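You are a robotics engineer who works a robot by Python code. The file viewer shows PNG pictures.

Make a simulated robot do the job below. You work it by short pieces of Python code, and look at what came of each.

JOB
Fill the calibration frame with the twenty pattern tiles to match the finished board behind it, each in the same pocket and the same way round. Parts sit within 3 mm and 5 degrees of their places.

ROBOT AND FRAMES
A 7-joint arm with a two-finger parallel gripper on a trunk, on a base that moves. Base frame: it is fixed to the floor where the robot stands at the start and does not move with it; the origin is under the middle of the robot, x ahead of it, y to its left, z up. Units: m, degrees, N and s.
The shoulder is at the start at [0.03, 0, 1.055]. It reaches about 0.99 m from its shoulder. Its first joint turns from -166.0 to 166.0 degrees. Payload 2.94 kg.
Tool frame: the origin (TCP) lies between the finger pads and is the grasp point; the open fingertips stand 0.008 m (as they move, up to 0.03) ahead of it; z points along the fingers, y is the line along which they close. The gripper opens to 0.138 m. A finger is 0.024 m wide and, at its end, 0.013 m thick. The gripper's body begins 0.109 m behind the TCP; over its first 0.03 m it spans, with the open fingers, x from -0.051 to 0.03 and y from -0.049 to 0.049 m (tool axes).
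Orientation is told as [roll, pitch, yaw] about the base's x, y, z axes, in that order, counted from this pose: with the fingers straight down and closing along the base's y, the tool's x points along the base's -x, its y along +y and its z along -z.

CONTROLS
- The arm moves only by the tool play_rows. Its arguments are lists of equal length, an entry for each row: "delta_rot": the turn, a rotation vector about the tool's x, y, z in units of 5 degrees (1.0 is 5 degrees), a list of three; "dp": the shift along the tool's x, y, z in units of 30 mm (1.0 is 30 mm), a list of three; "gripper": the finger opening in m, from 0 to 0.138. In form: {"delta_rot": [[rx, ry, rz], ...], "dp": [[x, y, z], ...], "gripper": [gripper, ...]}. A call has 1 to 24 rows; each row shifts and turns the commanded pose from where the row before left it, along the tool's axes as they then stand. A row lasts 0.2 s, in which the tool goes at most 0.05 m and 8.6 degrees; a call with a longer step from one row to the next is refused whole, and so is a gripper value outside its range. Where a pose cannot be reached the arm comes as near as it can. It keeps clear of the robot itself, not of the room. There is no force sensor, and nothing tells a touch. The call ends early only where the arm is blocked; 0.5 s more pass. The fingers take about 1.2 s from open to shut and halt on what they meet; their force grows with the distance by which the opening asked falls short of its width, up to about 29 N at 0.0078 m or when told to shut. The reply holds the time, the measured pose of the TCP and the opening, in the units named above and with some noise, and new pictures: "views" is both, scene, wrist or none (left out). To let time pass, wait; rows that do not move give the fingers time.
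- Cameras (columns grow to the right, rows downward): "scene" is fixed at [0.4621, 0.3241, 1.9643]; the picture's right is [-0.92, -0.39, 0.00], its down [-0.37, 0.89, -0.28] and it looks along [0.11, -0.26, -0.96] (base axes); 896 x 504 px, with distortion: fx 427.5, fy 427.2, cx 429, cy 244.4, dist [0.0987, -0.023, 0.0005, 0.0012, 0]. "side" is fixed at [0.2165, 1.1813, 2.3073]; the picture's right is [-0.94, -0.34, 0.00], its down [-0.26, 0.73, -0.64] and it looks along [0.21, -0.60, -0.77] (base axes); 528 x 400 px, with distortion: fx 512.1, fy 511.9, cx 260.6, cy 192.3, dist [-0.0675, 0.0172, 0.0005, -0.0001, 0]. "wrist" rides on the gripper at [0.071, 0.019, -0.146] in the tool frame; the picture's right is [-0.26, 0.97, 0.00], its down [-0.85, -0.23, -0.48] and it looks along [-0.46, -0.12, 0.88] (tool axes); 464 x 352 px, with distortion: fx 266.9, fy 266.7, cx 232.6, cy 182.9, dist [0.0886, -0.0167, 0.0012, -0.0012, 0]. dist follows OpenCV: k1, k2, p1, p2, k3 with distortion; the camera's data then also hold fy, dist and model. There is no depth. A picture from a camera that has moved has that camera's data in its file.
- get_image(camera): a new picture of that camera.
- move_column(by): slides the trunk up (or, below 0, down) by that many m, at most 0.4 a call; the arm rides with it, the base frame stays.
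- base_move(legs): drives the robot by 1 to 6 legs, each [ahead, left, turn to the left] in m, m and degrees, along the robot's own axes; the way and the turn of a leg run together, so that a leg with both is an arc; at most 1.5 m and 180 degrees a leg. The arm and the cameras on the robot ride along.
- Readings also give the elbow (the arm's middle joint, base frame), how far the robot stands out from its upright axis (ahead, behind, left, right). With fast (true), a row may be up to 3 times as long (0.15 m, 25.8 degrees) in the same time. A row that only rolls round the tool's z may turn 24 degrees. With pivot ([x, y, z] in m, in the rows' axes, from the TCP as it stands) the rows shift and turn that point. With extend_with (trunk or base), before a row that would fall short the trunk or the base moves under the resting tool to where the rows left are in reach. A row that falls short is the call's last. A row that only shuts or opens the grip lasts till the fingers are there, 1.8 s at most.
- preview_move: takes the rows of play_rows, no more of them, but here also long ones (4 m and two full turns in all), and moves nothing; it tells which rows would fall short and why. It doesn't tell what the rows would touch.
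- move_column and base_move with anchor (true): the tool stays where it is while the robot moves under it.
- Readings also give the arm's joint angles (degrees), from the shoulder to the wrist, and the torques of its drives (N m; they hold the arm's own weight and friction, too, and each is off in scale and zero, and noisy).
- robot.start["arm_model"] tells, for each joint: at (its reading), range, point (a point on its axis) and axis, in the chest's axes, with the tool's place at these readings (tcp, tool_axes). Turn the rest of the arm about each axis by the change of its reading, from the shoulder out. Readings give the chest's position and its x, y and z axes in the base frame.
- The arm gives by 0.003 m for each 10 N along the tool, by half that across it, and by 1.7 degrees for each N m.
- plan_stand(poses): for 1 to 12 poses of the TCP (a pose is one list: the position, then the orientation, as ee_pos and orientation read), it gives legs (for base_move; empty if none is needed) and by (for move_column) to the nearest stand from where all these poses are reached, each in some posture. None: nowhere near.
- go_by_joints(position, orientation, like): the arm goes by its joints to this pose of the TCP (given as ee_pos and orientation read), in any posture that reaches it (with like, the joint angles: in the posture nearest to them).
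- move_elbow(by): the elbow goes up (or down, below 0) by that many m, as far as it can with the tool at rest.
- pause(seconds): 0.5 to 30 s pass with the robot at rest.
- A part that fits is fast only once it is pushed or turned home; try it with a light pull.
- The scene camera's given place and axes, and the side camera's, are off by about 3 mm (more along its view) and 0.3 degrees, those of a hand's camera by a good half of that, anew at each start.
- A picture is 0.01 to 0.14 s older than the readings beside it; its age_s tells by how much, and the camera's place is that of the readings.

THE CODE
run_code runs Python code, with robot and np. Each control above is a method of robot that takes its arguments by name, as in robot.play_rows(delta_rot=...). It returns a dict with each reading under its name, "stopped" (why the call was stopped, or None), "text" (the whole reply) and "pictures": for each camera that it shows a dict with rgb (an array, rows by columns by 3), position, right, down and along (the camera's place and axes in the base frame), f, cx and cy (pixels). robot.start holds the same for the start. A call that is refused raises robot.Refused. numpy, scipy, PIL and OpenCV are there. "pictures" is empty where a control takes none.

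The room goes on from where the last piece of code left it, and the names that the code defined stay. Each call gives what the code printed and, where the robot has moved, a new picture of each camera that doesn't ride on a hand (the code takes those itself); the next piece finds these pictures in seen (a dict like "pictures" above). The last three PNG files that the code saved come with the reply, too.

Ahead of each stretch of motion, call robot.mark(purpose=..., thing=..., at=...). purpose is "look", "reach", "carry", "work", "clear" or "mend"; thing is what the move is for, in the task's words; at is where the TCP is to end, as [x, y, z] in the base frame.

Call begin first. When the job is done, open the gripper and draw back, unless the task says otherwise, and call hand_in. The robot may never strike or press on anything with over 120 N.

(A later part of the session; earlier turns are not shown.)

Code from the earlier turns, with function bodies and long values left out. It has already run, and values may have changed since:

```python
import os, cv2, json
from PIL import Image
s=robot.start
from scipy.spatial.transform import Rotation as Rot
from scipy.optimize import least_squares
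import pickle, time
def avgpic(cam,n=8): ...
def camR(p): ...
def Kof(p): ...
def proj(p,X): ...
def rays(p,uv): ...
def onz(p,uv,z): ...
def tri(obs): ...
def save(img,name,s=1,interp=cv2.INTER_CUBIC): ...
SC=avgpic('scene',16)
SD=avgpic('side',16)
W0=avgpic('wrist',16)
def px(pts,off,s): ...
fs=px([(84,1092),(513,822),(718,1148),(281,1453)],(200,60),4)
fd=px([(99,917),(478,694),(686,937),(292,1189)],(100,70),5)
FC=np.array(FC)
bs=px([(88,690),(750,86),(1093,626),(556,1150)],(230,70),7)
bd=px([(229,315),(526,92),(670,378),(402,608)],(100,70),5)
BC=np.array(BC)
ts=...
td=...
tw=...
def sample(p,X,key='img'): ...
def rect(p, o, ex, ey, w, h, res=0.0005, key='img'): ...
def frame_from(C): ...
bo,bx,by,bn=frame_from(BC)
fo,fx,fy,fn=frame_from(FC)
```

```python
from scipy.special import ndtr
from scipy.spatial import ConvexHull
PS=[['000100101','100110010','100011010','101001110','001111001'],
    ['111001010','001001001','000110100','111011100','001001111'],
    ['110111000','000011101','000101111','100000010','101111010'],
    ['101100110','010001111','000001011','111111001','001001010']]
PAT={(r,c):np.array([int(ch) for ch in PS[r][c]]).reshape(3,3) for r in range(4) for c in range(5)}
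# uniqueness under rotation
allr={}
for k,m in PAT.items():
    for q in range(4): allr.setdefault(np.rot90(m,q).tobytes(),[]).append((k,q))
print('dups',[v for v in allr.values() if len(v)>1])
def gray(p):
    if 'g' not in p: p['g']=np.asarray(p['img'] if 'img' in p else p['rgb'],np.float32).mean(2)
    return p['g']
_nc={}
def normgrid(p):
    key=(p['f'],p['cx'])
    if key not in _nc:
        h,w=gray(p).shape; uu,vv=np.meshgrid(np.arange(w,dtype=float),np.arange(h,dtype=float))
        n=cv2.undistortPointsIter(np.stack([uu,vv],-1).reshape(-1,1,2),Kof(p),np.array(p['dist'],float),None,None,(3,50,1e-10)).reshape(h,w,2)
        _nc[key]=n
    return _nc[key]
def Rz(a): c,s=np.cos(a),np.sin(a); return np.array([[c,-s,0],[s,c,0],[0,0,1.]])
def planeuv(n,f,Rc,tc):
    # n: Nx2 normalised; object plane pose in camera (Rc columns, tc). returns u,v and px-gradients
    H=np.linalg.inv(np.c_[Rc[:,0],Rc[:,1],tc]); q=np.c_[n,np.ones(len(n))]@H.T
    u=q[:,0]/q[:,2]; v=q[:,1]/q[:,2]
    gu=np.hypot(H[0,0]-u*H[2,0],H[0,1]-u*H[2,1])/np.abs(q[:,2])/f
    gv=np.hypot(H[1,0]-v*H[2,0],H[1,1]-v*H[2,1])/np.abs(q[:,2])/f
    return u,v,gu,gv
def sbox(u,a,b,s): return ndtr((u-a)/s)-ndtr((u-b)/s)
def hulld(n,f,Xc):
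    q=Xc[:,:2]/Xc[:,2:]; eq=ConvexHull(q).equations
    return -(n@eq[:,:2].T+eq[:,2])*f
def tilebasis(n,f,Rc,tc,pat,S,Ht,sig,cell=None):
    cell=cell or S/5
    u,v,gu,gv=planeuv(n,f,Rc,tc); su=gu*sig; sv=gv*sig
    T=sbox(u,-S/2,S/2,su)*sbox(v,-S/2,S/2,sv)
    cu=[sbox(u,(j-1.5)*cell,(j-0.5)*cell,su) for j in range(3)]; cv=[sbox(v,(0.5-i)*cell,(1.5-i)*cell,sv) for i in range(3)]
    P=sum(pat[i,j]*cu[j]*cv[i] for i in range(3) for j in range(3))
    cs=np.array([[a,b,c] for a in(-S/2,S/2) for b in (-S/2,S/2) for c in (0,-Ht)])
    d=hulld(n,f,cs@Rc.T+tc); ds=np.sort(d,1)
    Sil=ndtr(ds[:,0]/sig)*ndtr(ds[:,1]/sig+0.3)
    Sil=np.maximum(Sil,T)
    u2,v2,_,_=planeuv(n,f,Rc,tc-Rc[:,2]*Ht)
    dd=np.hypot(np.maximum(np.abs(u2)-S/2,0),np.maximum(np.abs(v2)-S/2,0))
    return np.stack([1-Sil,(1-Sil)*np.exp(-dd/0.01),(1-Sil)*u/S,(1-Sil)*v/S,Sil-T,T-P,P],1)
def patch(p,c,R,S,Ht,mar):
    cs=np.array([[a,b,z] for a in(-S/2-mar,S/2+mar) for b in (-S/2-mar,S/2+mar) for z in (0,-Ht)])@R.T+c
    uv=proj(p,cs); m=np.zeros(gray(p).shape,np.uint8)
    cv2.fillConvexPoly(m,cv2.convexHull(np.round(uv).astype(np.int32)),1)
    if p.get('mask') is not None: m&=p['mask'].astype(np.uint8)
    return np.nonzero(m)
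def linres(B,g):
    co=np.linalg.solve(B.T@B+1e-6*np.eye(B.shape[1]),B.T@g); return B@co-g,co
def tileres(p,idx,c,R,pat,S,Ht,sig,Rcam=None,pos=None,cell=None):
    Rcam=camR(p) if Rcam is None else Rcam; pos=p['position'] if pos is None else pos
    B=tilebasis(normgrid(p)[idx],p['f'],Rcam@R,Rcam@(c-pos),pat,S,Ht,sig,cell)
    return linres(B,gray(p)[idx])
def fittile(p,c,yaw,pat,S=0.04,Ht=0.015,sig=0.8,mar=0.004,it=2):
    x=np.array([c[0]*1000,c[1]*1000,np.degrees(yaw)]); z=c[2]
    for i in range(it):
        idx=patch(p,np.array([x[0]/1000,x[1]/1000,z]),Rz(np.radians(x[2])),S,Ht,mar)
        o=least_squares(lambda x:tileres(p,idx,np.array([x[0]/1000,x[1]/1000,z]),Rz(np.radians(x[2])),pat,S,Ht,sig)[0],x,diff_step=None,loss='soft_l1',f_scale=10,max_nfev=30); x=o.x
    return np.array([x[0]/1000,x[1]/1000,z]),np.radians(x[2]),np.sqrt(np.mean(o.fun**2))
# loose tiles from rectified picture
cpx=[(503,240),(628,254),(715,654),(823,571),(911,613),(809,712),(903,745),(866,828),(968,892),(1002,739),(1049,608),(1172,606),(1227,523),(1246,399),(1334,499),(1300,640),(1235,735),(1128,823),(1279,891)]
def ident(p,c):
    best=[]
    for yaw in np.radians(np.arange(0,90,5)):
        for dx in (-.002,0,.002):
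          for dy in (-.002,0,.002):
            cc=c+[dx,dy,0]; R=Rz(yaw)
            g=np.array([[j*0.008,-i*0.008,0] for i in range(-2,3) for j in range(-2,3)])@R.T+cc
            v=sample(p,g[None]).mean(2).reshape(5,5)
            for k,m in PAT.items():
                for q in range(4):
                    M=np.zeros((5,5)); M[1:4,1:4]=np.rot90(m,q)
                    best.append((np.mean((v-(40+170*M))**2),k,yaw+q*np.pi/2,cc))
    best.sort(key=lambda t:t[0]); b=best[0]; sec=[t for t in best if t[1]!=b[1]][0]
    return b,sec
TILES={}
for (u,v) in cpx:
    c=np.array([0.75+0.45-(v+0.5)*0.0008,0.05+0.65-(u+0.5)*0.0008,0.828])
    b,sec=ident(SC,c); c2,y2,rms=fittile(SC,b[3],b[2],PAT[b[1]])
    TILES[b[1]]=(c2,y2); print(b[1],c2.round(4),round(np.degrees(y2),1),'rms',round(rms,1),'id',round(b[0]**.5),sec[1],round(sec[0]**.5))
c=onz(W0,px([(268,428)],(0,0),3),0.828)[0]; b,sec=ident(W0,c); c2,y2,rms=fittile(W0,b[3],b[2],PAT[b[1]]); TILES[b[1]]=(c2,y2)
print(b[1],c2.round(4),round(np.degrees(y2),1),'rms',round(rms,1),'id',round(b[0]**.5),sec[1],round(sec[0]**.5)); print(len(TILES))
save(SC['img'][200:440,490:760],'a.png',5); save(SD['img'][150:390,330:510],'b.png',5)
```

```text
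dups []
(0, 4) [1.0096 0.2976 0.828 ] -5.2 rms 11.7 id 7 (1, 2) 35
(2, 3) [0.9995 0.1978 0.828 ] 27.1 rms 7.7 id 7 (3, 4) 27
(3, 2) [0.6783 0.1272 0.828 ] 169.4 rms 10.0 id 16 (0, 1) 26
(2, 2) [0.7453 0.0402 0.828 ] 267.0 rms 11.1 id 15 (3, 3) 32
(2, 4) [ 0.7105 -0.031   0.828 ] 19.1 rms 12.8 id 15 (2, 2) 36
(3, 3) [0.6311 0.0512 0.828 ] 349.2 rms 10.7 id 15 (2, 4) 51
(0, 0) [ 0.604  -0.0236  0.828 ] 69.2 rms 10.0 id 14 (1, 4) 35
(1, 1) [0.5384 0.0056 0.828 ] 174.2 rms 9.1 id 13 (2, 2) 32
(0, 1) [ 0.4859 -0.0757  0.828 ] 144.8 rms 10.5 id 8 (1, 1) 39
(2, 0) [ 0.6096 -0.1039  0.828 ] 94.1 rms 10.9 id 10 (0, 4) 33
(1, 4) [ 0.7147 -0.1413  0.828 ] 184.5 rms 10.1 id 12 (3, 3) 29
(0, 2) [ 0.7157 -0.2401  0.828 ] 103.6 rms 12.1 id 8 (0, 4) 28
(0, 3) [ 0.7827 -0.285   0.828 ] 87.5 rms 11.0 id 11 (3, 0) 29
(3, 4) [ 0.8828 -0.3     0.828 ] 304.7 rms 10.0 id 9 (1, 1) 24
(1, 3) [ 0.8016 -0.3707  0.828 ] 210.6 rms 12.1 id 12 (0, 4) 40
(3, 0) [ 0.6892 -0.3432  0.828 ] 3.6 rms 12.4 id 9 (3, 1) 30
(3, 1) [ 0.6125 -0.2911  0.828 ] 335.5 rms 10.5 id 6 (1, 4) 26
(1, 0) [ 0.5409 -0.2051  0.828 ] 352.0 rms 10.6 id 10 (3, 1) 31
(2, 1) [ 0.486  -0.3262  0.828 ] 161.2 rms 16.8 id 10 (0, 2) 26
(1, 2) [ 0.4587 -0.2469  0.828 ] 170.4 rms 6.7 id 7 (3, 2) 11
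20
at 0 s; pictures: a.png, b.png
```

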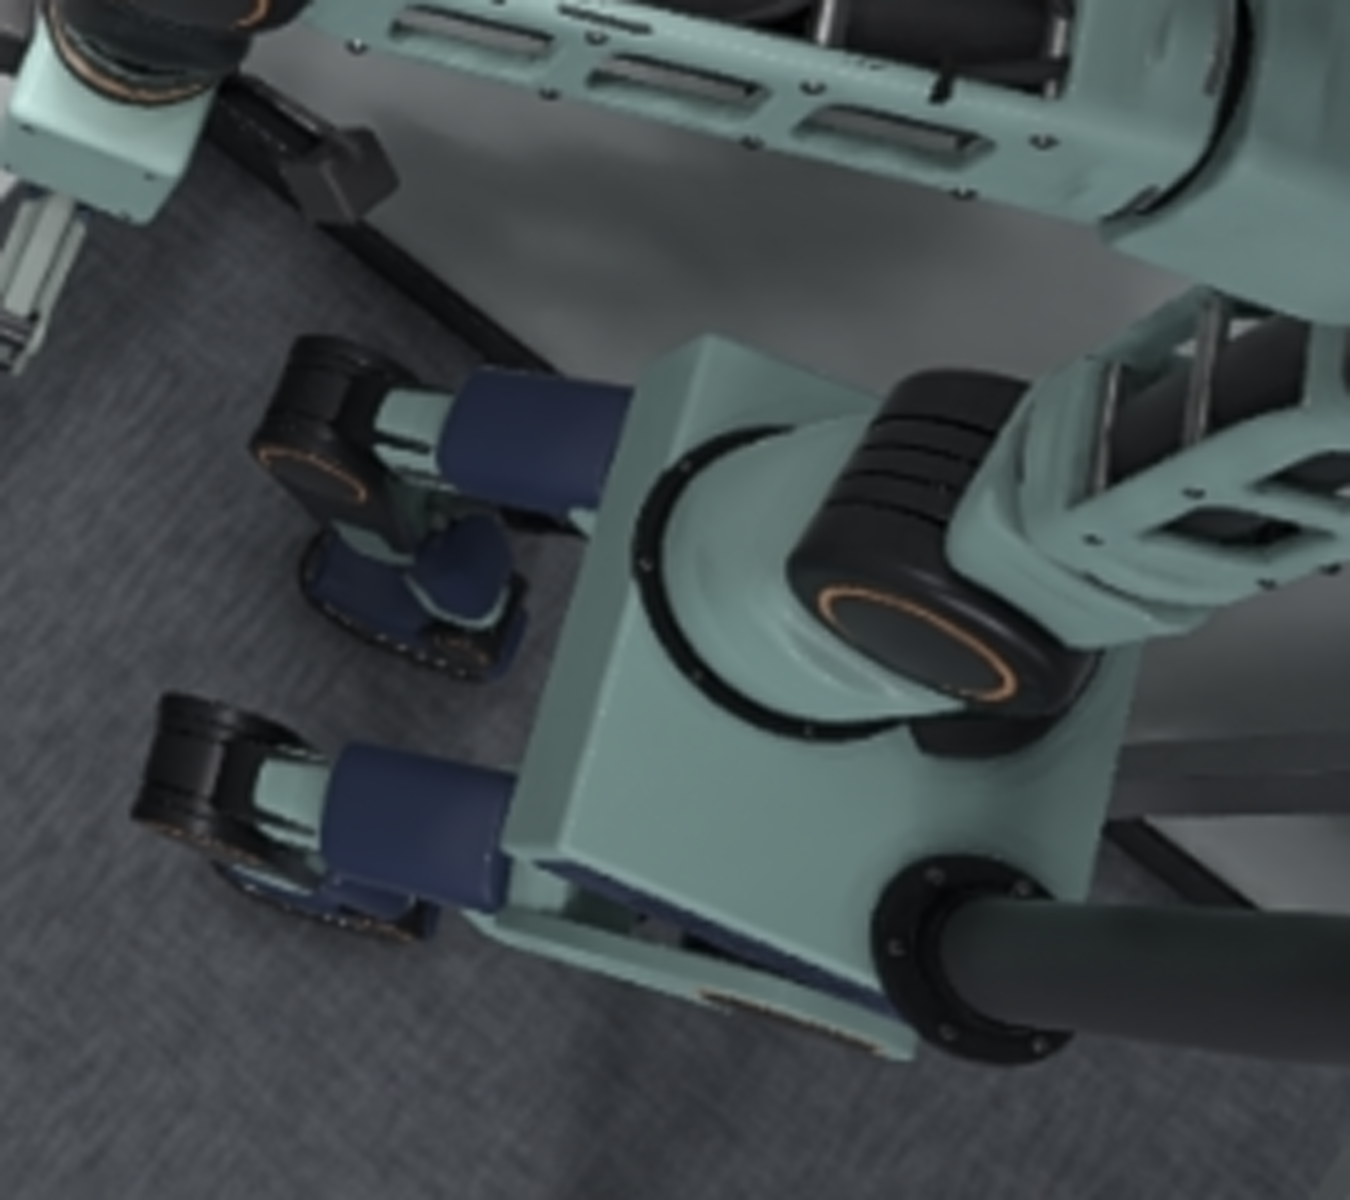

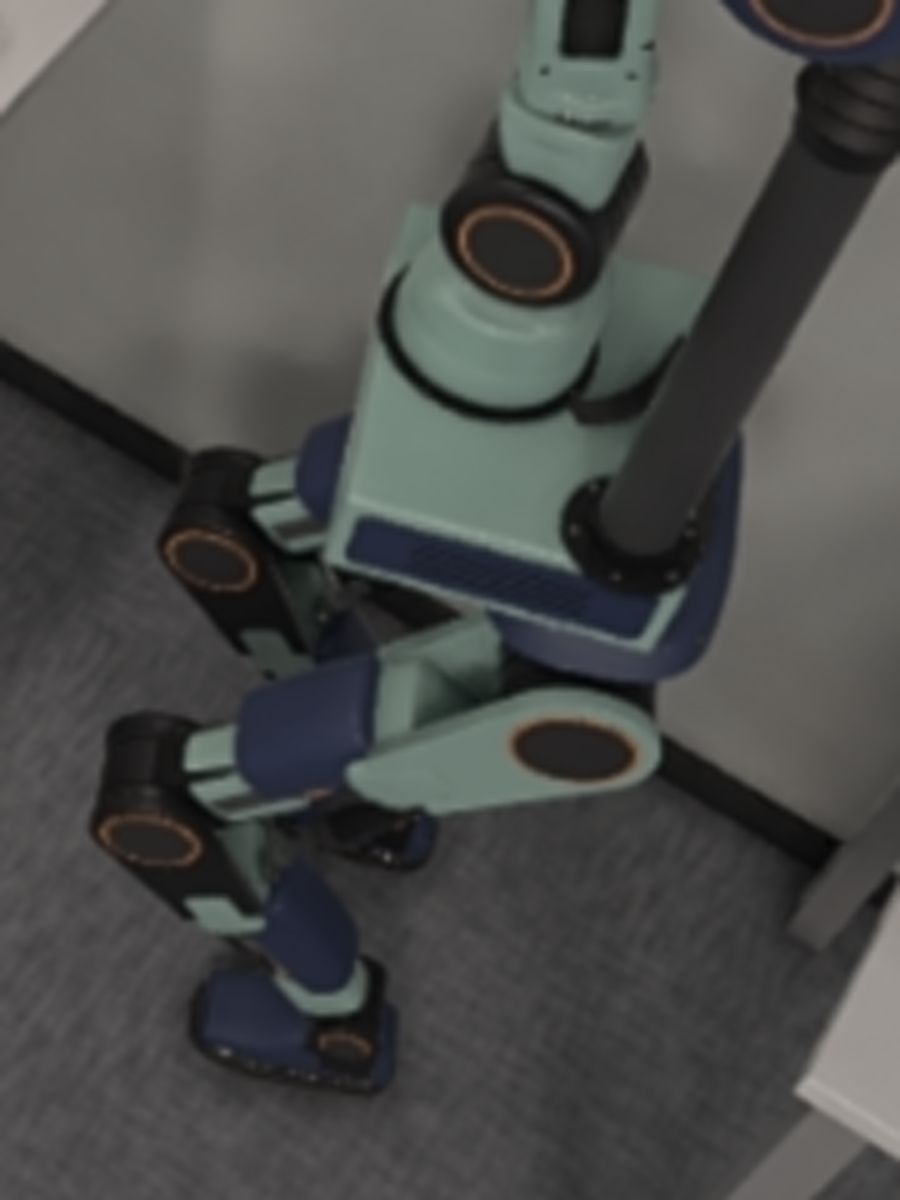

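```python
def T2(a,b): 
    X,e=tri([(SC,px([a],(490,200),5)[0]),(SD,px([b],(330,150),5)[0])]); return X.round(3),e
print('pelvis top front-left',T2((565,848),(350,497)))
print('pelvis top front-right',T2((710,337),(420,207)))
print('pelvis bottom front-left',T2((503,850),(326,562)))
print('left knee',T2((195,850),(148,838)))
print('right knee',T2((310,472),(210,558)))
print('mast base',T2((975,960),(630,535)))
# per-camera fit of sig, S, Ht
def multi_fit(p,keys,free=('S','Ht','sig'),S=0.04,Ht=0.015,sig=0.7,z=0.828):
    out={}
    for k in keys:
        c,y=TILES[k]
        if p is not SC and k!=(1,2):
            c=c.copy()
            best=None
            for dx in np.arange(-6,7,2)*1e-3:
                for dy in np.arange(-6,7,2)*1e-3:
                    idx=patch(p,c+[dx,dy,0],Rz(y),S,Ht,0.002); r_,co=tileres(p,idx,c+[dx,dy,0],Rz(y),PAT[k],S,Ht,sig)
                    e=np.mean(r_**2)
                    if best is None or e<best[0]: best=(e,c+[dx,dy,0])
            c=best[1]
        c,y,rms=fittile(p,c,y,PAT[k],S,Ht,sig)
        idx=patch(p,c,Rz(y),S,Ht,0.006)
        f=lambda x:tileres(p,idx,np.array([x[0]/1e3,x[1]/1e3,z]),Rz(np.radians(x[2])),PAT[k],x[3]/1e3,x[4]/1e3,x[5],cell=x[6]/1e3)[0]
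        o=least_squares(f,[c[0]*1e3,c[1]*1e3,np.degrees(y),S*1e3,Ht*1e3,sig,8.],max_nfev=40)
        out[k]=o.x; print(k,o.x.round(2),round(np.sqrt(np.mean(o.fun**2)),1))
    return out
t0=time.time()
print('scene'); oS=multi_fit(SC,[k for k in TILES if k not in[(1,2),(2,1)]])
print('side'); oD=multi_fit(SD,[k for k in TILES if k not in[(1,2),(2,1),(3,4)]],sig=0.9)
print('wrist'); oW=multi_fit(W0,[k for k in TILES if k not in[(0,4),(2,3),(3,0),(3,1),(1,0)]],sig=0.8)
print(time.time()-t0)
```

```text
pelvis top front-left (array([0.095, 0.164, 0.909]), [array([-0.91,  0.01]), array([ 0.58, -0.16])])
pelvis top front-right (array([ 0.092, -0.103,  0.902]), [array([ 0.58, -0.08]), array([-0.34,  0.13])])
pelvis bottom front-left (array([0.095, 0.166, 0.831]), [array([-0.74,  0.  ]), array([ 0.5 , -0.12])])
left knee (array([0.15 , 0.191, 0.424]), [array([-0.26, -0.01]), array([ 0.21, -0.03])])
right knee (array([ 0.157, -0.089,  0.417]), [array([-0.41,  0.01]), array([ 0.33, -0.06])])
mast base (array([-0.081,  0.138,  0.914]), [array([-0.12,  0.  ]), array([ 0.07, -0.03])])
scene
(0, 4) [ 1.00946e+03  2.97590e+02 -5.11000e+00  3.88400e+01  1.40000e+01
  4.70000e-01  8.26000e+00] 7.1
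(2, 3) [9.9963e+02 1.9776e+02 2.6850e+01 3.8830e+01 1.5800e+01 5.4000e-01
 8.2300e+00] 6.0
(3, 2) [6.7825e+02 1.2712e+02 1.6901e+02 3.9460e+01 1.2910e+01 5.1000e-01
 8.2900e+00] 6.8
(2, 2) [7.4549e+02 4.0150e+01 2.6689e+02 3.9040e+01 1.5880e+01 5.0000e-01
 8.3100e+00] 6.5
(2, 4) [ 7.106e+02 -3.121e+01  1.939e+01  3.881e+01  1.619e+01  4.600e-01
  8.270e+00] 6.7
(3, 3) [6.3107e+02 5.1150e+01 3.4918e+02 3.8970e+01 1.7150e+01 4.9000e-01
 8.3000e+00] 5.1
(0, 0) [ 6.0395e+02 -2.3430e+01  6.9300e+01  3.9410e+01  1.3710e+01  5.1000e-01
  8.2000e+00] 6.6
(1, 1) [5.3850e+02 5.7200e+00 1.7459e+02 3.9420e+01 1.3950e+01 5.1000e-01
 8.1900e+00] 5.6
(0, 1) [ 4.8589e+02 -7.5490e+01  1.4488e+02  3.9510e+01  1.3370e+01  4.8000e-01
  8.3700e+00] 5.8
(2, 0) [ 6.0970e+02 -1.0381e+02  9.4590e+01  3.9240e+01  1.4900e+01  4.8000e-01
  8.2500e+00] 6.2
(1, 4) [ 7.1492e+02 -1.4152e+02  1.8482e+02  3.8920e+01  1.5670e+01  5.3000e-01
  8.2400e+00] 7.1
(0, 2) [ 7.1588e+02 -2.4018e+02  1.0427e+02  3.8940e+01  1.4650e+01  4.7000e-01
  8.2400e+00] 7.4
(0, 3) [ 7.8289e+02 -2.8515e+02  8.7430e+01  3.8830e+01  1.5800e+01  5.1000e-01
  8.1000e+00] 6.7
(3, 4) [ 8.8269e+02 -2.9984e+02  3.0495e+02  3.9110e+01  1.4450e+01  4.9000e-01
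  8.2700e+00] 6.2
(1, 3) [ 8.0151e+02 -3.7066e+02  2.1012e+02  3.9400e+01  1.4480e+01  4.8000e-01
  8.3100e+00] 7.0
(3, 0) [ 6.8934e+02 -3.4352e+02  3.4800e+00  3.8520e+01  1.5710e+01  4.6000e-01
  8.1100e+00] 7.8
(3, 1) [ 6.1256e+02 -2.9110e+02  3.3560e+02  3.8900e+01  1.5600e+01  5.0000e-01
  8.2300e+00] 5.4
(1, 0) [ 5.4095e+02 -2.0522e+02  3.5239e+02  3.9190e+01  1.5690e+01  5.0000e-01
  8.1500e+00] 6.2
side
(0, 4) [ 1.01609e+03  2.96980e+02 -4.54000e+00  3.84300e+01  1.40800e+01
  6.50000e-01  8.36000e+00] 5.7
(2, 3) [1.00625e+03 1.96960e+02 2.63900e+01 3.81900e+01 1.31900e+01 6.60000e-01
 7.98000e+00] 7.2
(3, 2) [6.8392e+02 1.2514e+02 1.6886e+02 3.8220e+01 1.5360e+01 6.7000e-01
 8.4100e+00] 4.8
(2, 2) [7.5149e+02 3.8220e+01 2.6593e+02 3.8320e+01 1.4420e+01 6.6000e-01
 8.2400e+00] 6.4
(2, 4) [ 7.1661e+02 -3.3140e+01  1.8830e+01  3.7770e+01  1.3510e+01  6.3000e-01
  8.3700e+00] 6.9
(3, 3) [6.3688e+02 4.9080e+01 3.4923e+02 3.8430e+01 1.5480e+01 6.2000e-01
 8.4000e+00] 5.8
(0, 0) [609.81 -25.98  69.4   37.98  15.21   0.63   8.2 ] 5.6
(1, 1) [544.02   3.95 175.46  39.18  12.57   0.65   8.21] 5.6
(0, 1) [491.26 -78.03 145.07  38.45  13.96   0.64   8.56] 5.0
(2, 0) [ 615.5  -105.92   94.73   38.82   12.83    0.63    8.58] 6.7
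(1, 4) [ 7.2129e+02 -1.4390e+02  1.8416e+02  3.8290e+01  1.3240e+01  6.5000e-01
  8.1600e+00] 7.1
(0, 2) [ 7.2260e+02 -2.4357e+02  1.0358e+02  3.8770e+01  1.4300e+01  6.2000e-01
  8.4400e+00] 7.2
(0, 3) [ 7.8980e+02 -2.8837e+02  8.7420e+01  3.8620e+01  1.4820e+01  6.6000e-01
  8.0900e+00] 6.2
(1, 3) [ 8.0898e+02 -3.7441e+02  2.0990e+02  3.8830e+01  1.4000e+01  6.3000e-01
  8.5100e+00] 4.5
(3, 0) [ 6.9584e+02 -3.4674e+02  2.6100e+00  3.8480e+01  1.3530e+01  6.1000e-01
  8.1100e+00] 6.7
(3, 1) [ 619.1  -294.6   336.02   38.25   14.83    0.63    8.4 ] 5.7
(1, 0) [ 547.04 -208.35  352.92   37.01   13.66    0.6     8.21] 7.9
wrist
(3, 2) [6.8510e+02 1.2320e+02 1.6811e+02 3.8530e+01 1.4590e+01 6.2000e-01
 8.4500e+00] 6.9
(2, 2) [7.5254e+02 3.5400e+01 2.6621e+02 3.8790e+01 1.4320e+01 6.6000e-01
 8.3300e+00] 7.6
(2, 4) [ 7.177e+02 -3.628e+01  1.971e+01  3.845e+01  1.566e+01  6.600e-01
  8.390e+00] 6.9
(3, 3) [637.59  46.99 348.61  38.81  14.74   0.64   8.42] 7.8
(0, 0) [610.19 -28.04  69.12  39.34  14.03   0.63   8.25] 9.2
(1, 1) [544.47   1.81 174.85  39.48  14.71   0.65   8.33] 5.8
(0, 1) [491.16 -79.96 145.16  39.76  13.35   0.64   8.38] 6.4
(2, 0) [ 615.94 -109.18   94.74   38.61   16.18    0.64    8.47] 6.4
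(1, 4) [ 7.2184e+02 -1.4777e+02  1.8531e+02  3.8620e+01  1.5030e+01  7.0000e-01
  8.3800e+00] 6.5
(0, 2) [ 7.2289e+02 -2.4771e+02  1.0358e+02  3.8480e+01  1.5670e+01  6.7000e-01
  8.4200e+00] 6.7
(0, 3) [ 7.9069e+02 -2.9367e+02  8.7890e+01  3.8630e+01  1.5620e+01  6.6000e-01
  8.2500e+00] 7.3
(3, 4) [ 8.7764e+02 -2.9833e+02  3.0967e+02  4.3750e+01  6.4300e+00  7.9000e-01
  1.7440e+01] 21.2
(1, 3) [ 792.58 -361.54  218.21   34.42    1.97    1.12    0.99] 30.2
(2, 1) [ 490.61 -333.91  161.49   39.14   15.79    0.69    8.29] 6.6
(1, 2) [ 458.61 -247.    170.44   39.34   15.63    0.66    8.41] 5.4
12.737686395645142
at 0 s; pictures: none, as the robot has not moved
```

```python
np.set_printoptions(suppress=True,linewidth=170)
def lin(a):
    a=np.asarray(a,np.float32)/255; return 255*np.where(a<0.04045,a/12.92,((a+0.055)/1.055)**2.4)
def gray(p):
    if 'gl' not in p: p['gl']=lin(p['img'] if 'img' in p else p['rgb']).mean(2)
    return p['gl']
def refit(p,o0,z=0.828):
    out={}
    for k,x0 in o0.items():
        if abs(x0[6]-8.3)>1: continue
        c=np.array([x0[0]/1e3,x0[1]/1e3,z]); idx=patch(p,c,Rz(np.radians(x0[2])),0.04,0.015,0.006)
        f=lambda x:tileres(p,idx,np.array([x[0]/1e3,x[1]/1e3,z]),Rz(np.radians(x[2])),PAT[k],x[3]/1e3,x[4]/1e3,x[5],cell=x[6]/1e3)[0]
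        o=least_squares(f,x0,max_nfev=40); out[k]=np.r_[o.x,np.sqrt(np.mean(o.fun**2))]
    A=np.array(list(out.values())); print(np.median(A[:,3:],0).round(2),A[:,3:].std(0).round(2)); return out
oS2=refit(SC,oS); oD2=refit(SD,oD); oW2=refit(W0,oW)
for k,o_,p in [((1,2),oW2,W0),((3,2),oW2,W0),((3,2),oS2,SC)]:
    x=o_[k]; c=np.array([x[0]/1e3,x[1]/1e3,0.828])
    print(k,[(kk,q,round(fittile(p,c,np.radians(x[2]+90*q),PAT[kk],sig=0.6,it=1)[2],1)) for kk in [(1,2),(3,2)] for q in range(4)])
# bundle adjustment
def corr(p,d):
    q={k:v for k,v in p.items()}; R=camR(p)@Rot.from_rotvec(np.radians(d[3:])).as_matrix().T
    q['right'],q['down'],q['along']=R; q['position']=p['position']+np.array(d[:3])/1e3; return q
obs=[]; keys=sorted(TILES)
for ci,(p,o_) in enumerate([(SC,oS2),(SD,oD2),(W0,oW2)]):
    for k,x in o_.items(): obs.append((ci,keys.index(k),proj(p,[x[0]/1e3,x[1]/1e3,0.828])))
def bares(x):
    cams=[corr(p,x[6*i:6*i+6]) for i,p in enumerate([SC,SD,W0])]; z=x[18]/1e3; P=x[19:].reshape(-1,2)/1e3
    r=[(proj(cams[ci],[*P[j],z])-uv)/0.1 for ci,j,uv in obs]
    pr=np.r_[x[0:3]/[3,3,5],x[3:6]/0.25,x[6:9]/4,x[9:12]/0.25,x[12:15]/2,x[15:18]/0.2]
    return np.r_[np.concatenate(r),pr]
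x0=np.r_[np.zeros(18),828,np.array([TILES[k][0][:2]*1e3 for k in keys]).ravel()]
o=least_squares(bares,x0,loss='soft_l1'); print(o.x[:18].reshape(3,6).round(2),o.x[18],np.sqrt(np.mean(o.fun[:-18]**2)))
cov=np.linalg.inv(o.jac.T@o.jac); print('sd z',np.sqrt(cov[18,18]),np.sqrt(np.diag(cov))[19:25])
SCc,SDc,W0c=[corr(p,o.x[6*i:6*i+6]) for i,p in enumerate([SC,SD,W0])]; ZT=o.x[18]/1e3
for j,k in enumerate(keys):
    ys=[o_[k][2] for o_ in (oS2,oD2,oW2) if k in o_]
    TILES[k]=(np.r_[o.x[19+2*j:21+2*j]/1e3,ZT],np.radians(np.mean(ys))); print(k,TILES[k][0].round(4),np.round(ys,1))
FC=np.array([tri([(SCc,a),(SDc,b)])[0] for a,b in zip(fs,fd)]); print(FC)
BC=np.array([tri([(SCc,a),(SDc,b)])[0] for a,b in zip(bs,bd)]); print(BC)
```

```text
[39.89 15.89  0.42  7.81  6.66] [0.47 1.73 0.02 0.07 1.26]
[40.28 15.34  0.53  7.67  5.74] [0.68 1.15 0.03 0.14 0.86]
[39.59 15.3   0.56  7.94  5.68] [0.38 0.78 0.02 0.03 0.84]
(1, 2) [((1, 2), 0, np.float64(4.8)), ((1, 2), 1, np.float64(26.8)), ((1, 2), 2, np.float64(27.1)), ((1, 2), 3, np.float64(26.8)), ((3, 2), 0, np.float64(27.6)), ((3, 2), 1, np.float64(27.5)), ((3, 2), 2, np.float64(26.1)), ((3, 2), 3, np.float64(20.4))]
(3, 2) [((1, 2), 0, np.float64(34.8)), ((1, 2), 1, np.float64(25.4)), ((1, 2), 2, np.float64(33.5)), ((1, 2), 3, np.float64(34.7)), ((3, 2), 0, np.float64(5.9)), ((3, 2), 1, np.float64(34.3)), ((3, 2), 2, np.float64(34.3)), ((3, 2), 3, np.float64(34.3))]
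(3, 2) [((1, 2), 0, np.float64(39.5)), ((1, 2), 1, np.float64(29.6)), ((1, 2), 2, np.float64(38.9)), ((1, 2), 3, np.float64(39.3)), ((3, 2), 0, np.float64(9.2)), ((3, 2), 1, np.float64(39.6)), ((3, 2), 2, np.float64(39.1)), ((3, 2), 3, np.float64(39.3))]
[[ 0.17  0.86  1.95 -0.11 -0.23 -0.03]
 [ 1.27 -1.01  0.06  0.03 -0.04 -0.12]
 [-0.39 -0.12 -0.31  0.21  0.01  0.19]] 829.8075220708863 0.2958537325564796
sd z 2.9289753545940442 [2.26211031 2.50992711 2.20777834 2.51169121 2.59710067 3.18515539]
(0, 0) [ 0.609  -0.0254  0.8298] [69.6 69.1 68.9]
(0, 1) [ 0.4906 -0.0774  0.8298] [145.1 145.3 145.3]
(0, 2) [ 0.721  -0.2429  0.8298] [104.4 103.2 103.6]
(0, 3) [ 0.7882 -0.2881  0.8298] [87.4 86.8 87.9]
(0, 4) [1.0158 0.2958 0.8298] [-5.1 -4.3]
(1, 0) [ 0.5458 -0.2072  0.8298] [352.3 353.3]
(1, 1) [0.5429 0.0043 0.8298] [174.8 176.6 174.7]
(1, 2) [ 0.4587 -0.2432  0.8298] [170.4]
(1, 3) [ 0.807  -0.3742  0.8298] [210.3 209.3]
(1, 4) [ 0.7196 -0.1435  0.8298] [185.1 185.1 185.2]
(2, 0) [ 0.6144 -0.1059  0.8298] [94.1 94.8 94.6]
(2, 1) [ 0.4905 -0.3289  0.8298] [161.7]
(2, 2) [0.7502 0.0383 0.8298] [266.9 266.1 266.2]
(2, 3) [1.0055 0.1958 0.8298] [27.3 26.6]
(2, 4) [ 0.7156 -0.0332  0.8298] [19.8 19.  19.7]
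(3, 0) [ 0.6941 -0.3464  0.8298] [3.3 2.5]
(3, 1) [ 0.6175 -0.2939  0.8298] [336.1 335.6]
(3, 2) [0.6829 0.1259 0.8298] [168.7 169.5 168.4]
(3, 3) [0.6361 0.0495 0.8298] [349.6 349.7 349.1]
(3, 4) [ 0.8886 -0.3035  0.8298] [304.2]
[[0.99650843 0.44209334 0.82479366]
 [0.82675439 0.17877259 0.82717907]
 [0.60814752 0.32115028 0.82405278]
 [0.77669076 0.5821764  0.8247656 ]]
[[ 1.04334304  0.07422883  1.04577247]
 [ 0.94247785 -0.22083023  1.04861025]
 [ 0.81613171 -0.17757779  0.8195748 ]
 [ 0.91812006  0.11724021  0.81923274]]
at 0 s; pictures: none, as the robot has not moved
```

```python
bo,bx,by,bn=frame_from(BC); Rb=np.c_[bx,by,bn]
def pocket_local(r,c,pitch=0.058): return np.array([(c-2)*pitch,(1.5-r)*pitch,0])
def boardfit(p,x0,Ht0=0.009,sig=0.45,ks=None):
    x=np.array(x0,float); ks=ks or list(PAT)
    for it in range(3):
        def pose(x): return bo+Rb@x[:3]/1e3, Rb@Rot.from_rotvec(np.radians(x[3:6])).as_matrix()
        c0,R0=pose(x); idxs={k:patch(p,c0+R0@pocket_local(*k),R0,0.04,x[6]/1e3,0.003) for k in ks}
        def f(x):
            c0,R0=pose(x); return np.concatenate([tileres(p,idxs[k],c0+R0@pocket_local(*k,x[7]/1e3),R0,PAT[k],0.04,x[6]/1e3,sig if it else 1.0)[0] for k in ks]+[[(x[7]-58)*100]])
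        o=least_squares(f,x,max_nfev=15,loss='soft_l1',f_scale=10); x=o.x
    return x,np.sqrt(np.mean(o.fun**2)),pose(x)
xb,rms,(cb,Rbb)=boardfit(SCc,[0,0,8,0,0,0,9,58]); print(xb.round(2),rms)
xb2,rms,_=boardfit(SDc,xb,sig=0.55); print(xb2.round(2),rms)
for k in PAT:
    g=np.array([[j*0.008,-i*0.008,0] for i in range(-1,2) for j in range(-1,2)])+pocket_local(*k)
    v=sample(SCc,(g@Rbb.T+cb)[None]).mean(2).reshape(3,3)
    print(k,((v>125)==PAT[k]).all(),int(v[PAT[k]==1].min()),int(v[PAT[k]==0].max()),end=' | ')
print()
def Rtool(o): return Rot.from_euler('xyz',o,degrees=True).as_matrix()@np.diag([-1.,1,-1])
R0=Rtool(s['orientation']); p0=np.array(s['ee_pos'])
print('cam in tool',R0.T@(W0['position']-p0),(camR(W0)@R0).round(4))
for uv,yy in [((363,540),-0.069),((417,627),-0.069),((1031,370),0.069),((1037,478),0.069),((278,630),-0.069),((350,722),-0.069),((1120,428),0.069),((1118,547),0.069)]:
    d=R0.T@rays(W0,px([uv],(0,0),3))[0]; c=R0.T@(W0['position']-p0); print(uv,(c+d*(yy-c[1])/d[1]).round(4))
TZ=ZT-0.015
E=onz(SCc,[(138,316),(284,472),(442,33),(583,135),(380,367)],TZ); print(E)
a=E[1]-E[3]; tt=a/np.linalg.norm(a); nn=np.array([tt[1],-tt[0],0]); print(nn,tt,np.degrees(np.arctan2(nn[1],nn[0])),E@nn,E@tt)
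print('floor',onz(SCc,[(400,462),(362,440),(420,428),(475,500),(290,470),(445,455)],0.0).round(2))
print('wall corner',tri([(SCc,np.array([443,10.])),(SDc,np.array([269,60.]))]))
print('wall base',onz(SCc,[(125,463),(190,400),(600,275)],0.04)@nn,onz(SCc,[(125,463),(190,400),(600,275)],0.04)@tt)
for k in keys: print(k,round(TILES[k][0]@nn,3),round(TILES[k][0]@tt,3),end=' | ')
print(BC@nn,BC@tt,FC@nn,FC@tt)
```

```text
[ 2.35 -2.79  2.34  0.48  0.23 -0.23 13.51 59.11] 8.418928209634059
[ 7.27 -0.23  1.78  0.39  0.26 -0.23 14.19 58.85] 7.309269999559428
(0, 0) True 216 57 | (0, 1) True 215 39 | (0, 2) True 223 42 | (0, 3) True 223 48 | (0, 4) True 201 40 | (1, 0) True 213 58 | (1, 1) True 225 39 | (1, 2) True 229 34 | (1, 3) True 217 36 | (1, 4) True 199 32 | (2, 0) True 205 36 | (2, 1) True 227 35 | (2, 2) True 218 29 | (2, 3) True 232 45 | (2, 4) True 195 74 | (3, 0) True 198 61 | (3, 1) True 205 65 | (3, 2) True 214 32 | (3, 3) True 206 60 | (3, 4) True 197 93 | 
cam in tool [ 0.06956795  0.0181687  -0.14483193] [[-0.264   0.9645 -0.0002]
 [-0.8487 -0.2323 -0.4751]
 [-0.4583 -0.1253  0.8799]]
(363, 540) [ 0.0128 -0.069   0.0035]
(417, 627) [-0.0113 -0.069   0.0059]
(1031, 370) [0.0094 0.069  0.0117]
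(1037, 478) [-0.0148  0.069   0.0129]
(278, 630) [ 0.0145 -0.069  -0.0317]
(350, 722) [-0.0085 -0.069  -0.0287]
(1120, 428) [ 0.011   0.069  -0.0258]
(1118, 547) [-0.0115  0.069  -0.0239]
[[ 1.21611093  0.4834315   0.81480752]
 [ 0.69548928  0.66362138  0.81480752]
 [ 0.83242424 -0.65284602  0.81480752]
 [ 0.30617156 -0.47541993  0.81480752]
 [ 0.58543104  0.36586116  0.81480752]]
[ 0.94625409 -0.32342417  0.        ] [0.32342417 0.94625409 0.        ] -18.870130813083048 [0.99439652 0.44347839 0.99883102 0.44347839 0.43563818] [ 0.8507687   0.85289248 -0.3485321  -0.35084478  0.53554017]
floor [[ 0.44  0.7  -0.  ]
 [ 0.62  0.68  0.  ]
 [ 0.42  0.55  0.  ]
 [ 0.11  0.7  -0.  ]
 [ 0.84  0.89  0.  ]
 [ 0.28  0.6   0.  ]]
wall corner (array([ 0.82131303, -0.63037038,  0.92834909]), [array([0.66, 0.17]), array([-0.44, -0.08])])
wall base [1.00929838 1.00485741 0.0392877 ] [ 1.49053196  1.19050903 -0.36769973]
(0, 0) 0.584 0.173 | (0, 1) 0.489 0.085 | (0, 2) 0.761 0.003 | (0, 3) 0.839 -0.018 | (0, 4) 0.866 0.608 | (1, 0) 0.583 -0.02 | (1, 1) 0.512 0.18 | (1, 2) 0.513 -0.082 | (1, 3) 0.885 -0.093 | (1, 4) 0.727 0.097 | (2, 0) 0.616 0.099 | (2, 1) 0.57 -0.153 | (2, 2) 0.697 0.279 | (2, 3) 0.888 0.511 | (2, 4) 0.688 0.2 | (3, 0) 0.769 -0.103 | (3, 1) 0.679 -0.078 | (3, 2) 0.605 0.34 | (3, 3) 0.586 0.253 | (3, 4) 0.939 0.0 | [0.96326022 0.96324536 0.82970092 0.83085655] [0.40768169 0.0958586  0.09592301 0.40788124] [0.79996652 0.72450035 0.47159432 0.5466569 ] [0.74062754 0.43655664 0.50057937 0.80208737]
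at 0 s; pictures: none, as the robot has not moved
```

```python
AM=s['arm_model']
def fk(q,chest=None,axes=None):
    T=np.eye(4); pts=[]
    for i in range(7):
        a=np.array(AM['axis'][i],float); a/=np.linalg.norm(a); pt=np.array(AM['point'][i])
        pts.append(T[:3,:3]@pt+T[:3,3])
        R=Rot.from_rotvec(a*np.radians(q[i]-AM['at'][i])).as_matrix(); M=np.eye(4); M[:3,:3]=R; M[:3,3]=pt-R@pt; T=T@M
    P=T[:3,:3]@np.array(AM['tcp'])+T[:3,3]; R=T[:3,:3]@np.array(AM['tool_axes']).T
    return P,R,np.array(pts)
ds=[(q4,np.linalg.norm(fk([13.6,2.8,18.5,q4,0,85,5])[2][5]-[0.03,0,0])) for q4 in (2,10,20,30,40,50,147)]; print(np.round(ds,3))
fo,fx,fy,fn=frame_from(FC); FYAW=np.arctan2(fx[1],fx[0]); print(np.degrees(FYAW))
Fc=fo+fy*0.005
PK={k:Fc+Rz(FYAW)@pocket_local(*k,0.0583) for k in PAT}
for k in [(0,0),(0,4),(3,0),(3,4)]: print(k,PK[k].round(4),PK[k]@nn,PK[k]@tt)
poses=[list(np.r_[TILES[k][0][:2],0.87])+[0,0,0] for k in [(3,4),(1,3),(0,4),(2,3),(2,1),(0,1)]]+[list(np.r_[PK[k][:2],0.87])+[0,0,0] for k in [(0,0),(3,0)]]
print(robot.plan_stand(poses=[[float(v) for v in p] for p in poses])['text'])
for d in (0.16,0.18,0.2,0.22):
    for t in (0.1,0.15,0.2,0.25,0.3,0.35):
        sh=nn*(0.4435-d+0.03)+tt*t
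        D={k:max(np.linalg.norm((TILES[k][0]-sh)[:2]),np.linalg.norm((PK[k]-sh)[:2])) for k in keys}
        print(d,t,[(k,round(v,3)) for k,v in D.items() if v>0.66], 'min',round(min(np.linalg.norm((TILES[k][0]-sh)[:2]) for k in keys),3))
```

```text
[[  2.      0.711]
 [ 10.      0.713]
 [ 20.      0.711]
 [ 30.      0.703]
 [ 40.      0.691]
 [ 50.      0.672]
 [147.      0.267]]
-122.82923500502729
(0, 0) [0.9429 0.4289 0.8252] 0.7535265643171253 0.7108177716357409
(0, 4) [0.8165 0.2329 0.8252] 0.6972718986818343 0.48450459792669315
(3, 0) [0.796  0.5237 0.8252] 0.5837916840353395 0.7530087708622091
(3, 4) [0.6695 0.3278 0.8252] 0.5275370184000485 0.5266955971531614
legs: [[0.525, 0.075, 0.0]]
by: -0.2
0.16 0.1 [((0, 0), np.float64(0.753)), ((0, 1), np.float64(0.699)), ((0, 4), np.float64(0.751)), ((1, 0), np.float64(0.733)), ((1, 1), np.float64(0.678)), ((2, 0), np.float64(0.718)), ((2, 1), np.float64(0.661)), ((2, 3), np.float64(0.706)), ((3, 0), np.float64(0.707))] min 0.176
0.16 0.15 [((0, 0), np.float64(0.713)), ((0, 1), np.float64(0.66)), ((0, 4), np.float64(0.718)), ((1, 0), np.float64(0.691)), ((2, 0), np.float64(0.674)), ((2, 3), np.float64(0.678)), ((3, 0), np.float64(0.661))] min 0.187
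0.16 0.2 [((0, 0), np.float64(0.674)), ((0, 4), np.float64(0.687))] min 0.2
0.16 0.25 [((1, 3), np.float64(0.666)), ((3, 4), np.float64(0.674))] min 0.211
0.16 0.3 [((1, 3), np.float64(0.693)), ((3, 4), np.float64(0.694))] min 0.232
0.16 0.35 [((1, 3), np.float64(0.723)), ((3, 4), np.float64(0.717))] min 0.262
0.18 0.1 [((0, 0), np.float64(0.765)), ((0, 1), np.float64(0.711)), ((0, 4), np.float64(0.765)), ((1, 0), np.float64(0.744)), ((1, 1), np.float64(0.689)), ((2, 0), np.float64(0.727)), ((2, 1), np.float64(0.671)), ((2, 3), np.float64(0.723)), ((3, 0), np.float64(0.715))] min 0.196
0.18 0.15 [((0, 0), np.float64(0.725)), ((0, 1), np.float64(0.673)), ((0, 4), np.float64(0.733)), ((1, 0), np.float64(0.702)), ((2, 0), np.float64(0.684)), ((2, 3), np.float64(0.695)), ((3, 0), np.float64(0.669)), ((3, 4), np.float64(0.663))] min 0.206
0.18 0.2 [((0, 0), np.float64(0.687)), ((0, 4), np.float64(0.703)), ((1, 0), np.float64(0.662)), ((2, 3), np.float64(0.671)), ((3, 4), np.float64(0.676))] min 0.22
0.18 0.25 [((0, 4), np.float64(0.675)), ((1, 3), np.float64(0.684)), ((3, 4), np.float64(0.692))] min 0.23
0.18 0.3 [((1, 3), np.float64(0.71)), ((3, 4), np.float64(0.712))] min 0.25
0.18 0.35 [((1, 3), np.float64(0.739)), ((3, 4), np.float64(0.734))] min 0.277
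0.2 0.1 [((0, 0), np.float64(0.777)), ((0, 1), np.float64(0.724)), ((0, 2), np.float64(0.672)), ((0, 4), np.float64(0.78)), ((1, 0), np.float64(0.755)), ((1, 1), np.float64(0.7)), ((2, 0), np.float64(0.737)), ((2, 1), np.float64(0.681)), ((2, 3), np.float64(0.739)), ((3, 0), np.float64(0.723)), ((3, 1), np.float64(0.666)), ((3, 4), np.float64(0.673))] min 0.216
0.2 0.15 [((0, 0), np.float64(0.738)), ((0, 1), np.float64(0.687)), ((0, 4), np.float64(0.749)), ((1, 0), np.float64(0.714)), ((1, 1), np.float64(0.66)), ((2, 0), np.float64(0.694)), ((2, 3), np.float64(0.713)), ((3, 0), np.float64(0.678)), ((3, 4), np.float64(0.682))] min 0.225
0.2 0.2 [((0, 0), np.float64(0.701)), ((0, 4), np.float64(0.719)), ((1, 0), np.float64(0.674)), ((1, 3), np.float64(0.678)), ((2, 3), np.float64(0.689)), ((3, 4), np.float64(0.695))] min 0.24
0.2 0.25 [((0, 0), np.float64(0.665)), ((0, 4), np.float64(0.692)), ((1, 3), np.float64(0.701)), ((2, 3), np.float64(0.668)), ((3, 4), np.float64(0.711))] min 0.249
0.2 0.3 [((0, 4), np.float64(0.668)), ((1, 3), np.float64(0.727)), ((3, 4), np.float64(0.73))] min 0.267
0.2 0.35 [((0, 3), np.float64(0.675)), ((1, 3), np.float64(0.755)), ((3, 0), np.float64(0.671)), ((3, 4), np.float64(0.752))] min 0.293
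0.22 0.1 [((0, 0), np.float64(0.789)), ((0, 1), np.float64(0.737)), ((0, 2), np.float64(0.686)), ((0, 4), np.float64(0.796)), ((1, 0), np.float64(0.766)), ((1, 1), np.float64(0.712)), ((1, 3), np.float64(0.66)), ((2, 0), np.float64(0.747)), ((2, 1), np.float64(0.691)), ((2, 3), np.float64(0.756)), ((3, 0), np.float64(0.732)), ((3, 1), np.float64(0.675)), ((3, 4), np.float64(0.693))] min 0.236
0.22 0.15 [((0, 0), np.float64(0.751)), ((0, 1), np.float64(0.7)), ((0, 4), np.float64(0.765)), ((1, 0), np.float64(0.726)), ((1, 1), np.float64(0.673)), ((1, 3), np.float64(0.676)), ((2, 0), np.float64(0.705)), ((2, 3), np.float64(0.73)), ((3, 0), np.float64(0.688)), ((3, 4), np.float64(0.702))] min 0.244
0.22 0.2 [((0, 0), np.float64(0.715)), ((0, 1), np.float64(0.665)), ((0, 4), np.float64(0.736)), ((1, 0), np.float64(0.687)), ((1, 3), np.float64(0.696)), ((2, 0), np.float64(0.663)), ((2, 3), np.float64(0.707)), ((3, 4), np.float64(0.714))] min 0.26
0.22 0.25 [((0, 0), np.float64(0.68)), ((0, 4), np.float64(0.709)), ((1, 3), np.float64(0.718)), ((2, 3), np.float64(0.686)), ((3, 4), np.float64(0.73))] min 0.268
0.22 0.3 [((0, 3), np.float64(0.666)), ((0, 4), np.float64(0.685)), ((1, 3), np.float64(0.744)), ((2, 3), np.float64(0.669)), ((3, 4), np.float64(0.748))] min 0.285
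0.22 0.35 [((0, 3), np.float64(0.691)), ((0, 4), np.float64(0.664)), ((1, 3), np.float64(0.771)), ((3, 0), np.float64(0.686)), ((3, 4), np.float64(0.77))] min 0.31
at 0 s; pictures: scene, side
```

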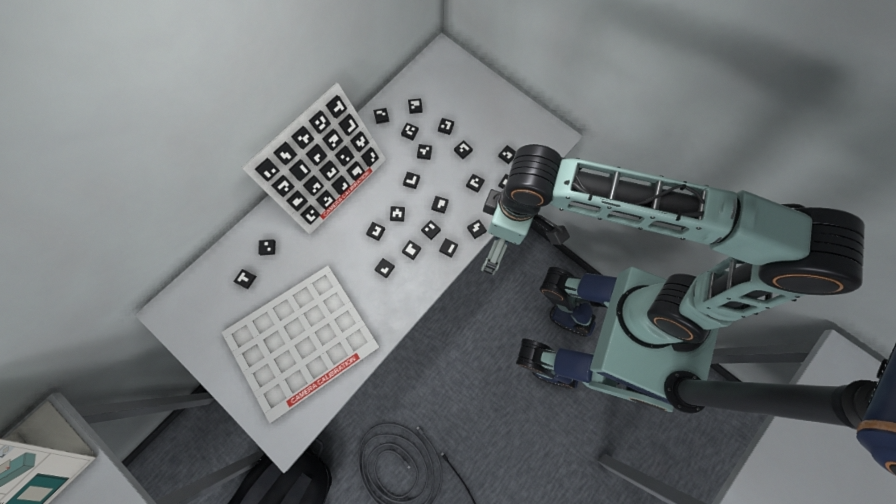

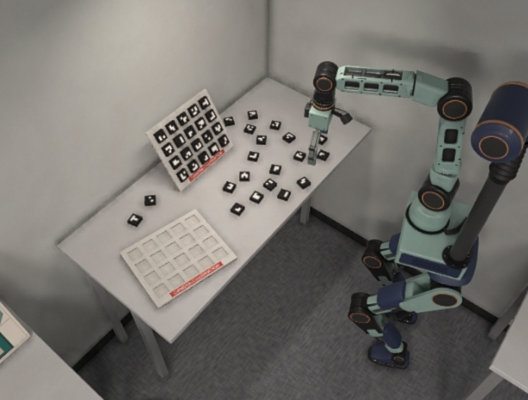

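```python
def rows_between(poses,p,R):
    dr=[];dp=[]
    for P,Q in poses:
        dp.append([float(v) for v in R.T@(P-p)/0.03]); dr.append([float(v) for v in np.degrees(Rot.from_matrix(R.T@Q).as_rotvec())/5]); p,R=P,Q
    return dr,dp
def RT(yaw): return Rz(yaw)@np.diag([-1.,1,-1])
for z in (0.86,0.95):
  ps=[(np.array([x,0.0,z]),RT(0)) for x in (0.5,0.6,0.65,0.68,0.70,0.71,0.72,0.73,0.74,0.75)]
  dr,dp=rows_between(ps,p0,R0)
  r=robot.preview_move(delta_rot=dr,dp=dp,gripper=[0.06]*len(dr)); print(r['text']); print([k for k in r])
ps=[(np.array([x,0.0,0.86]),RT(0)) for x in (0.5,0.4,0.35,0.32,0.3,0.28,0.26,0.24)]
dr,dp=rows_between(ps,p0,R0)
r=robot.preview_move(delta_rot=dr,dp=dp,gripper=[0.06]*len(dr)); print(r['text'])
for P in [[0.8886,-0.3035,0.87],[1.0158,0.2958,0.87]]:
    print(robot.plan_stand(poses=[P+[0,0,0]])['text'])
```

```text
would fall short: row 10 (row 10: the arm is stretched; short by 0.011 m and 0.0 degrees; no clear posture reaches the last pose from here; it does with the base 0.1 m ahead and 0.0 to the left; it does with the tool turned by [0.0, -15.0, 0.0] degrees about the base axes; with extend_with the robot looks for a place from which the rows are in reach)
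['stopped', 'text', 'would fall short', 'pictures']
would fall short: row 8, 9, 10 (row 8: the arm is stretched; short by 0.006 m and 0.0 degrees; no clear posture reaches the last pose from here; it does with the base 0.1 m ahead and 0.0 to the left; it does with the tool turned by [21.0, -21.0, 0.0] degrees about the base axes; with extend_with the robot looks for a place from which the rows are in reach)
['stopped', 'text', 'would fall short', 'pictures']
would fall short: row 6, 7, 8 (row 6: joint 4 at its end (1 is at the shoulder); short by 0.008 m and 0.0 degrees; the last pose is in reach with the trunk moved by -0.1 m; with extend_with the robot looks for a place from which the rows are in reach)
legs: [[0.45, -0.075, 0.0]]
by: -0.2
legs: [[0.45, 0.45, 0.0]]
by: 0.0
at 0 s; pictures: scene, side
```

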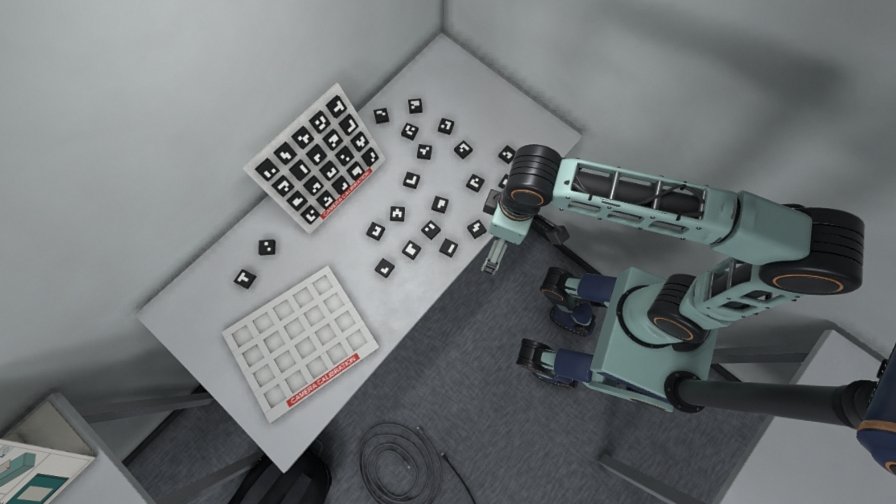

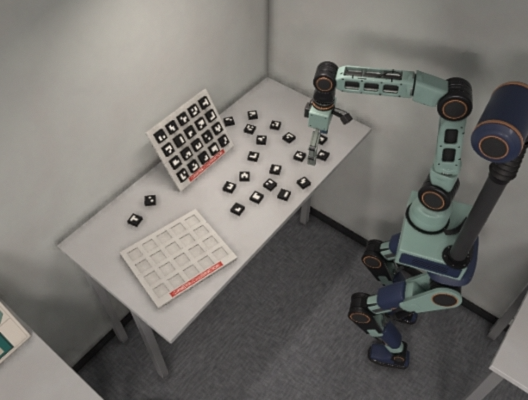

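```python
LOG=[]
def state(r):
    global CUR,CP,CR
    CUR=r; CP=np.array(r['ee_pos'],float); CR=Rtool(r['orientation']); LOG.append({k:v for k,v in r.items() if k not in('pictures','text')})
def yawof(R): return np.arctan2(-R[1,0],-R[0,0])
tgt=nn*0.2435+tt*0.10; th=np.arctan2(nn[1],nn[0])
d=Rz(-th/2)@tgt/(np.sin(th/2)/(th/2)); print(tgt,d,np.degrees(th))
endtcp=tgt+Rz(th)@np.array([0.4319,0.0289,0])+[0,0,1.145]
robot.mark(purpose='reach',thing='first pattern tile',at=[float(v) for v in endtcp])
r=robot.base_move(legs=[[float(d[0]),float(d[1]),float(np.degrees(th))]]); state(r); print(r['text'])
print({k:v for k,v in r['pictures']['scene'].items() if k!='rgb'})
W1=avgpic('wrist',8); print('cam in tool',CR.T@(W1['position']-CP),(camR(W1)@CR).round(4))
save(W1['img'],'a.png',3)
```

```text
[0.26275529 0.01587163 0.        ] [0.2577623  0.05899659 0.        ] -18.870130813083048
clock: 2.1
ee_pos: [0.6778, -0.0918, 1.1442]
orientation: [0.0, 0.0, -18.4]
finger_gap: 0.1381
joint angles: [13.6, 2.8, 18.5, 92.3, -0.9, 85.0, 5.0]
joint torques: [-0.78, -10.12, -0.48, -7.58, 0.18, 0.0, -0.04]
elbow: [0.3371, -0.0099, 1.4126]
trunk travel left (down, up): [-0.275, 0.179]
robot x, y, heading: [0.2622, 0.0152, -18.4]
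stands out: [0.483, 0.283, 0.283, 0.283]
chest position: [0.2596, 0.0165, 1.0559]
chest axes: [[0.9486, -0.3165, -0.0001], [0.3165, 0.9486, 0.0], [0.0001, -0.0001, 1.0]]
{'position': array([0.4621, 0.3241, 1.9643]), 'right': array([-0.9216, -0.3881,  0.    ]), 'down': array([-0.3727,  0.8851, -0.2787]), 'along': array([ 0.1081, -0.2568, -0.9604]), 'f': 427.5, 'cx': 429.0, 'cy': 244.4, 'fy': 427.2, 'dist': array([ 0.0987, -0.023 ,  0.0005,  0.0012,  0.    ]), 'model': 'radial', 'age_s': 0.027}
cam in tool [ 0.07012785  0.01882671 -0.1456    ] [[-0.2645  0.9644  0.0016]
 [-0.8484 -0.2319 -0.4758]
 [-0.4585 -0.1272  0.8796]]
at 2 s; pictures: scene, side, a.png
```

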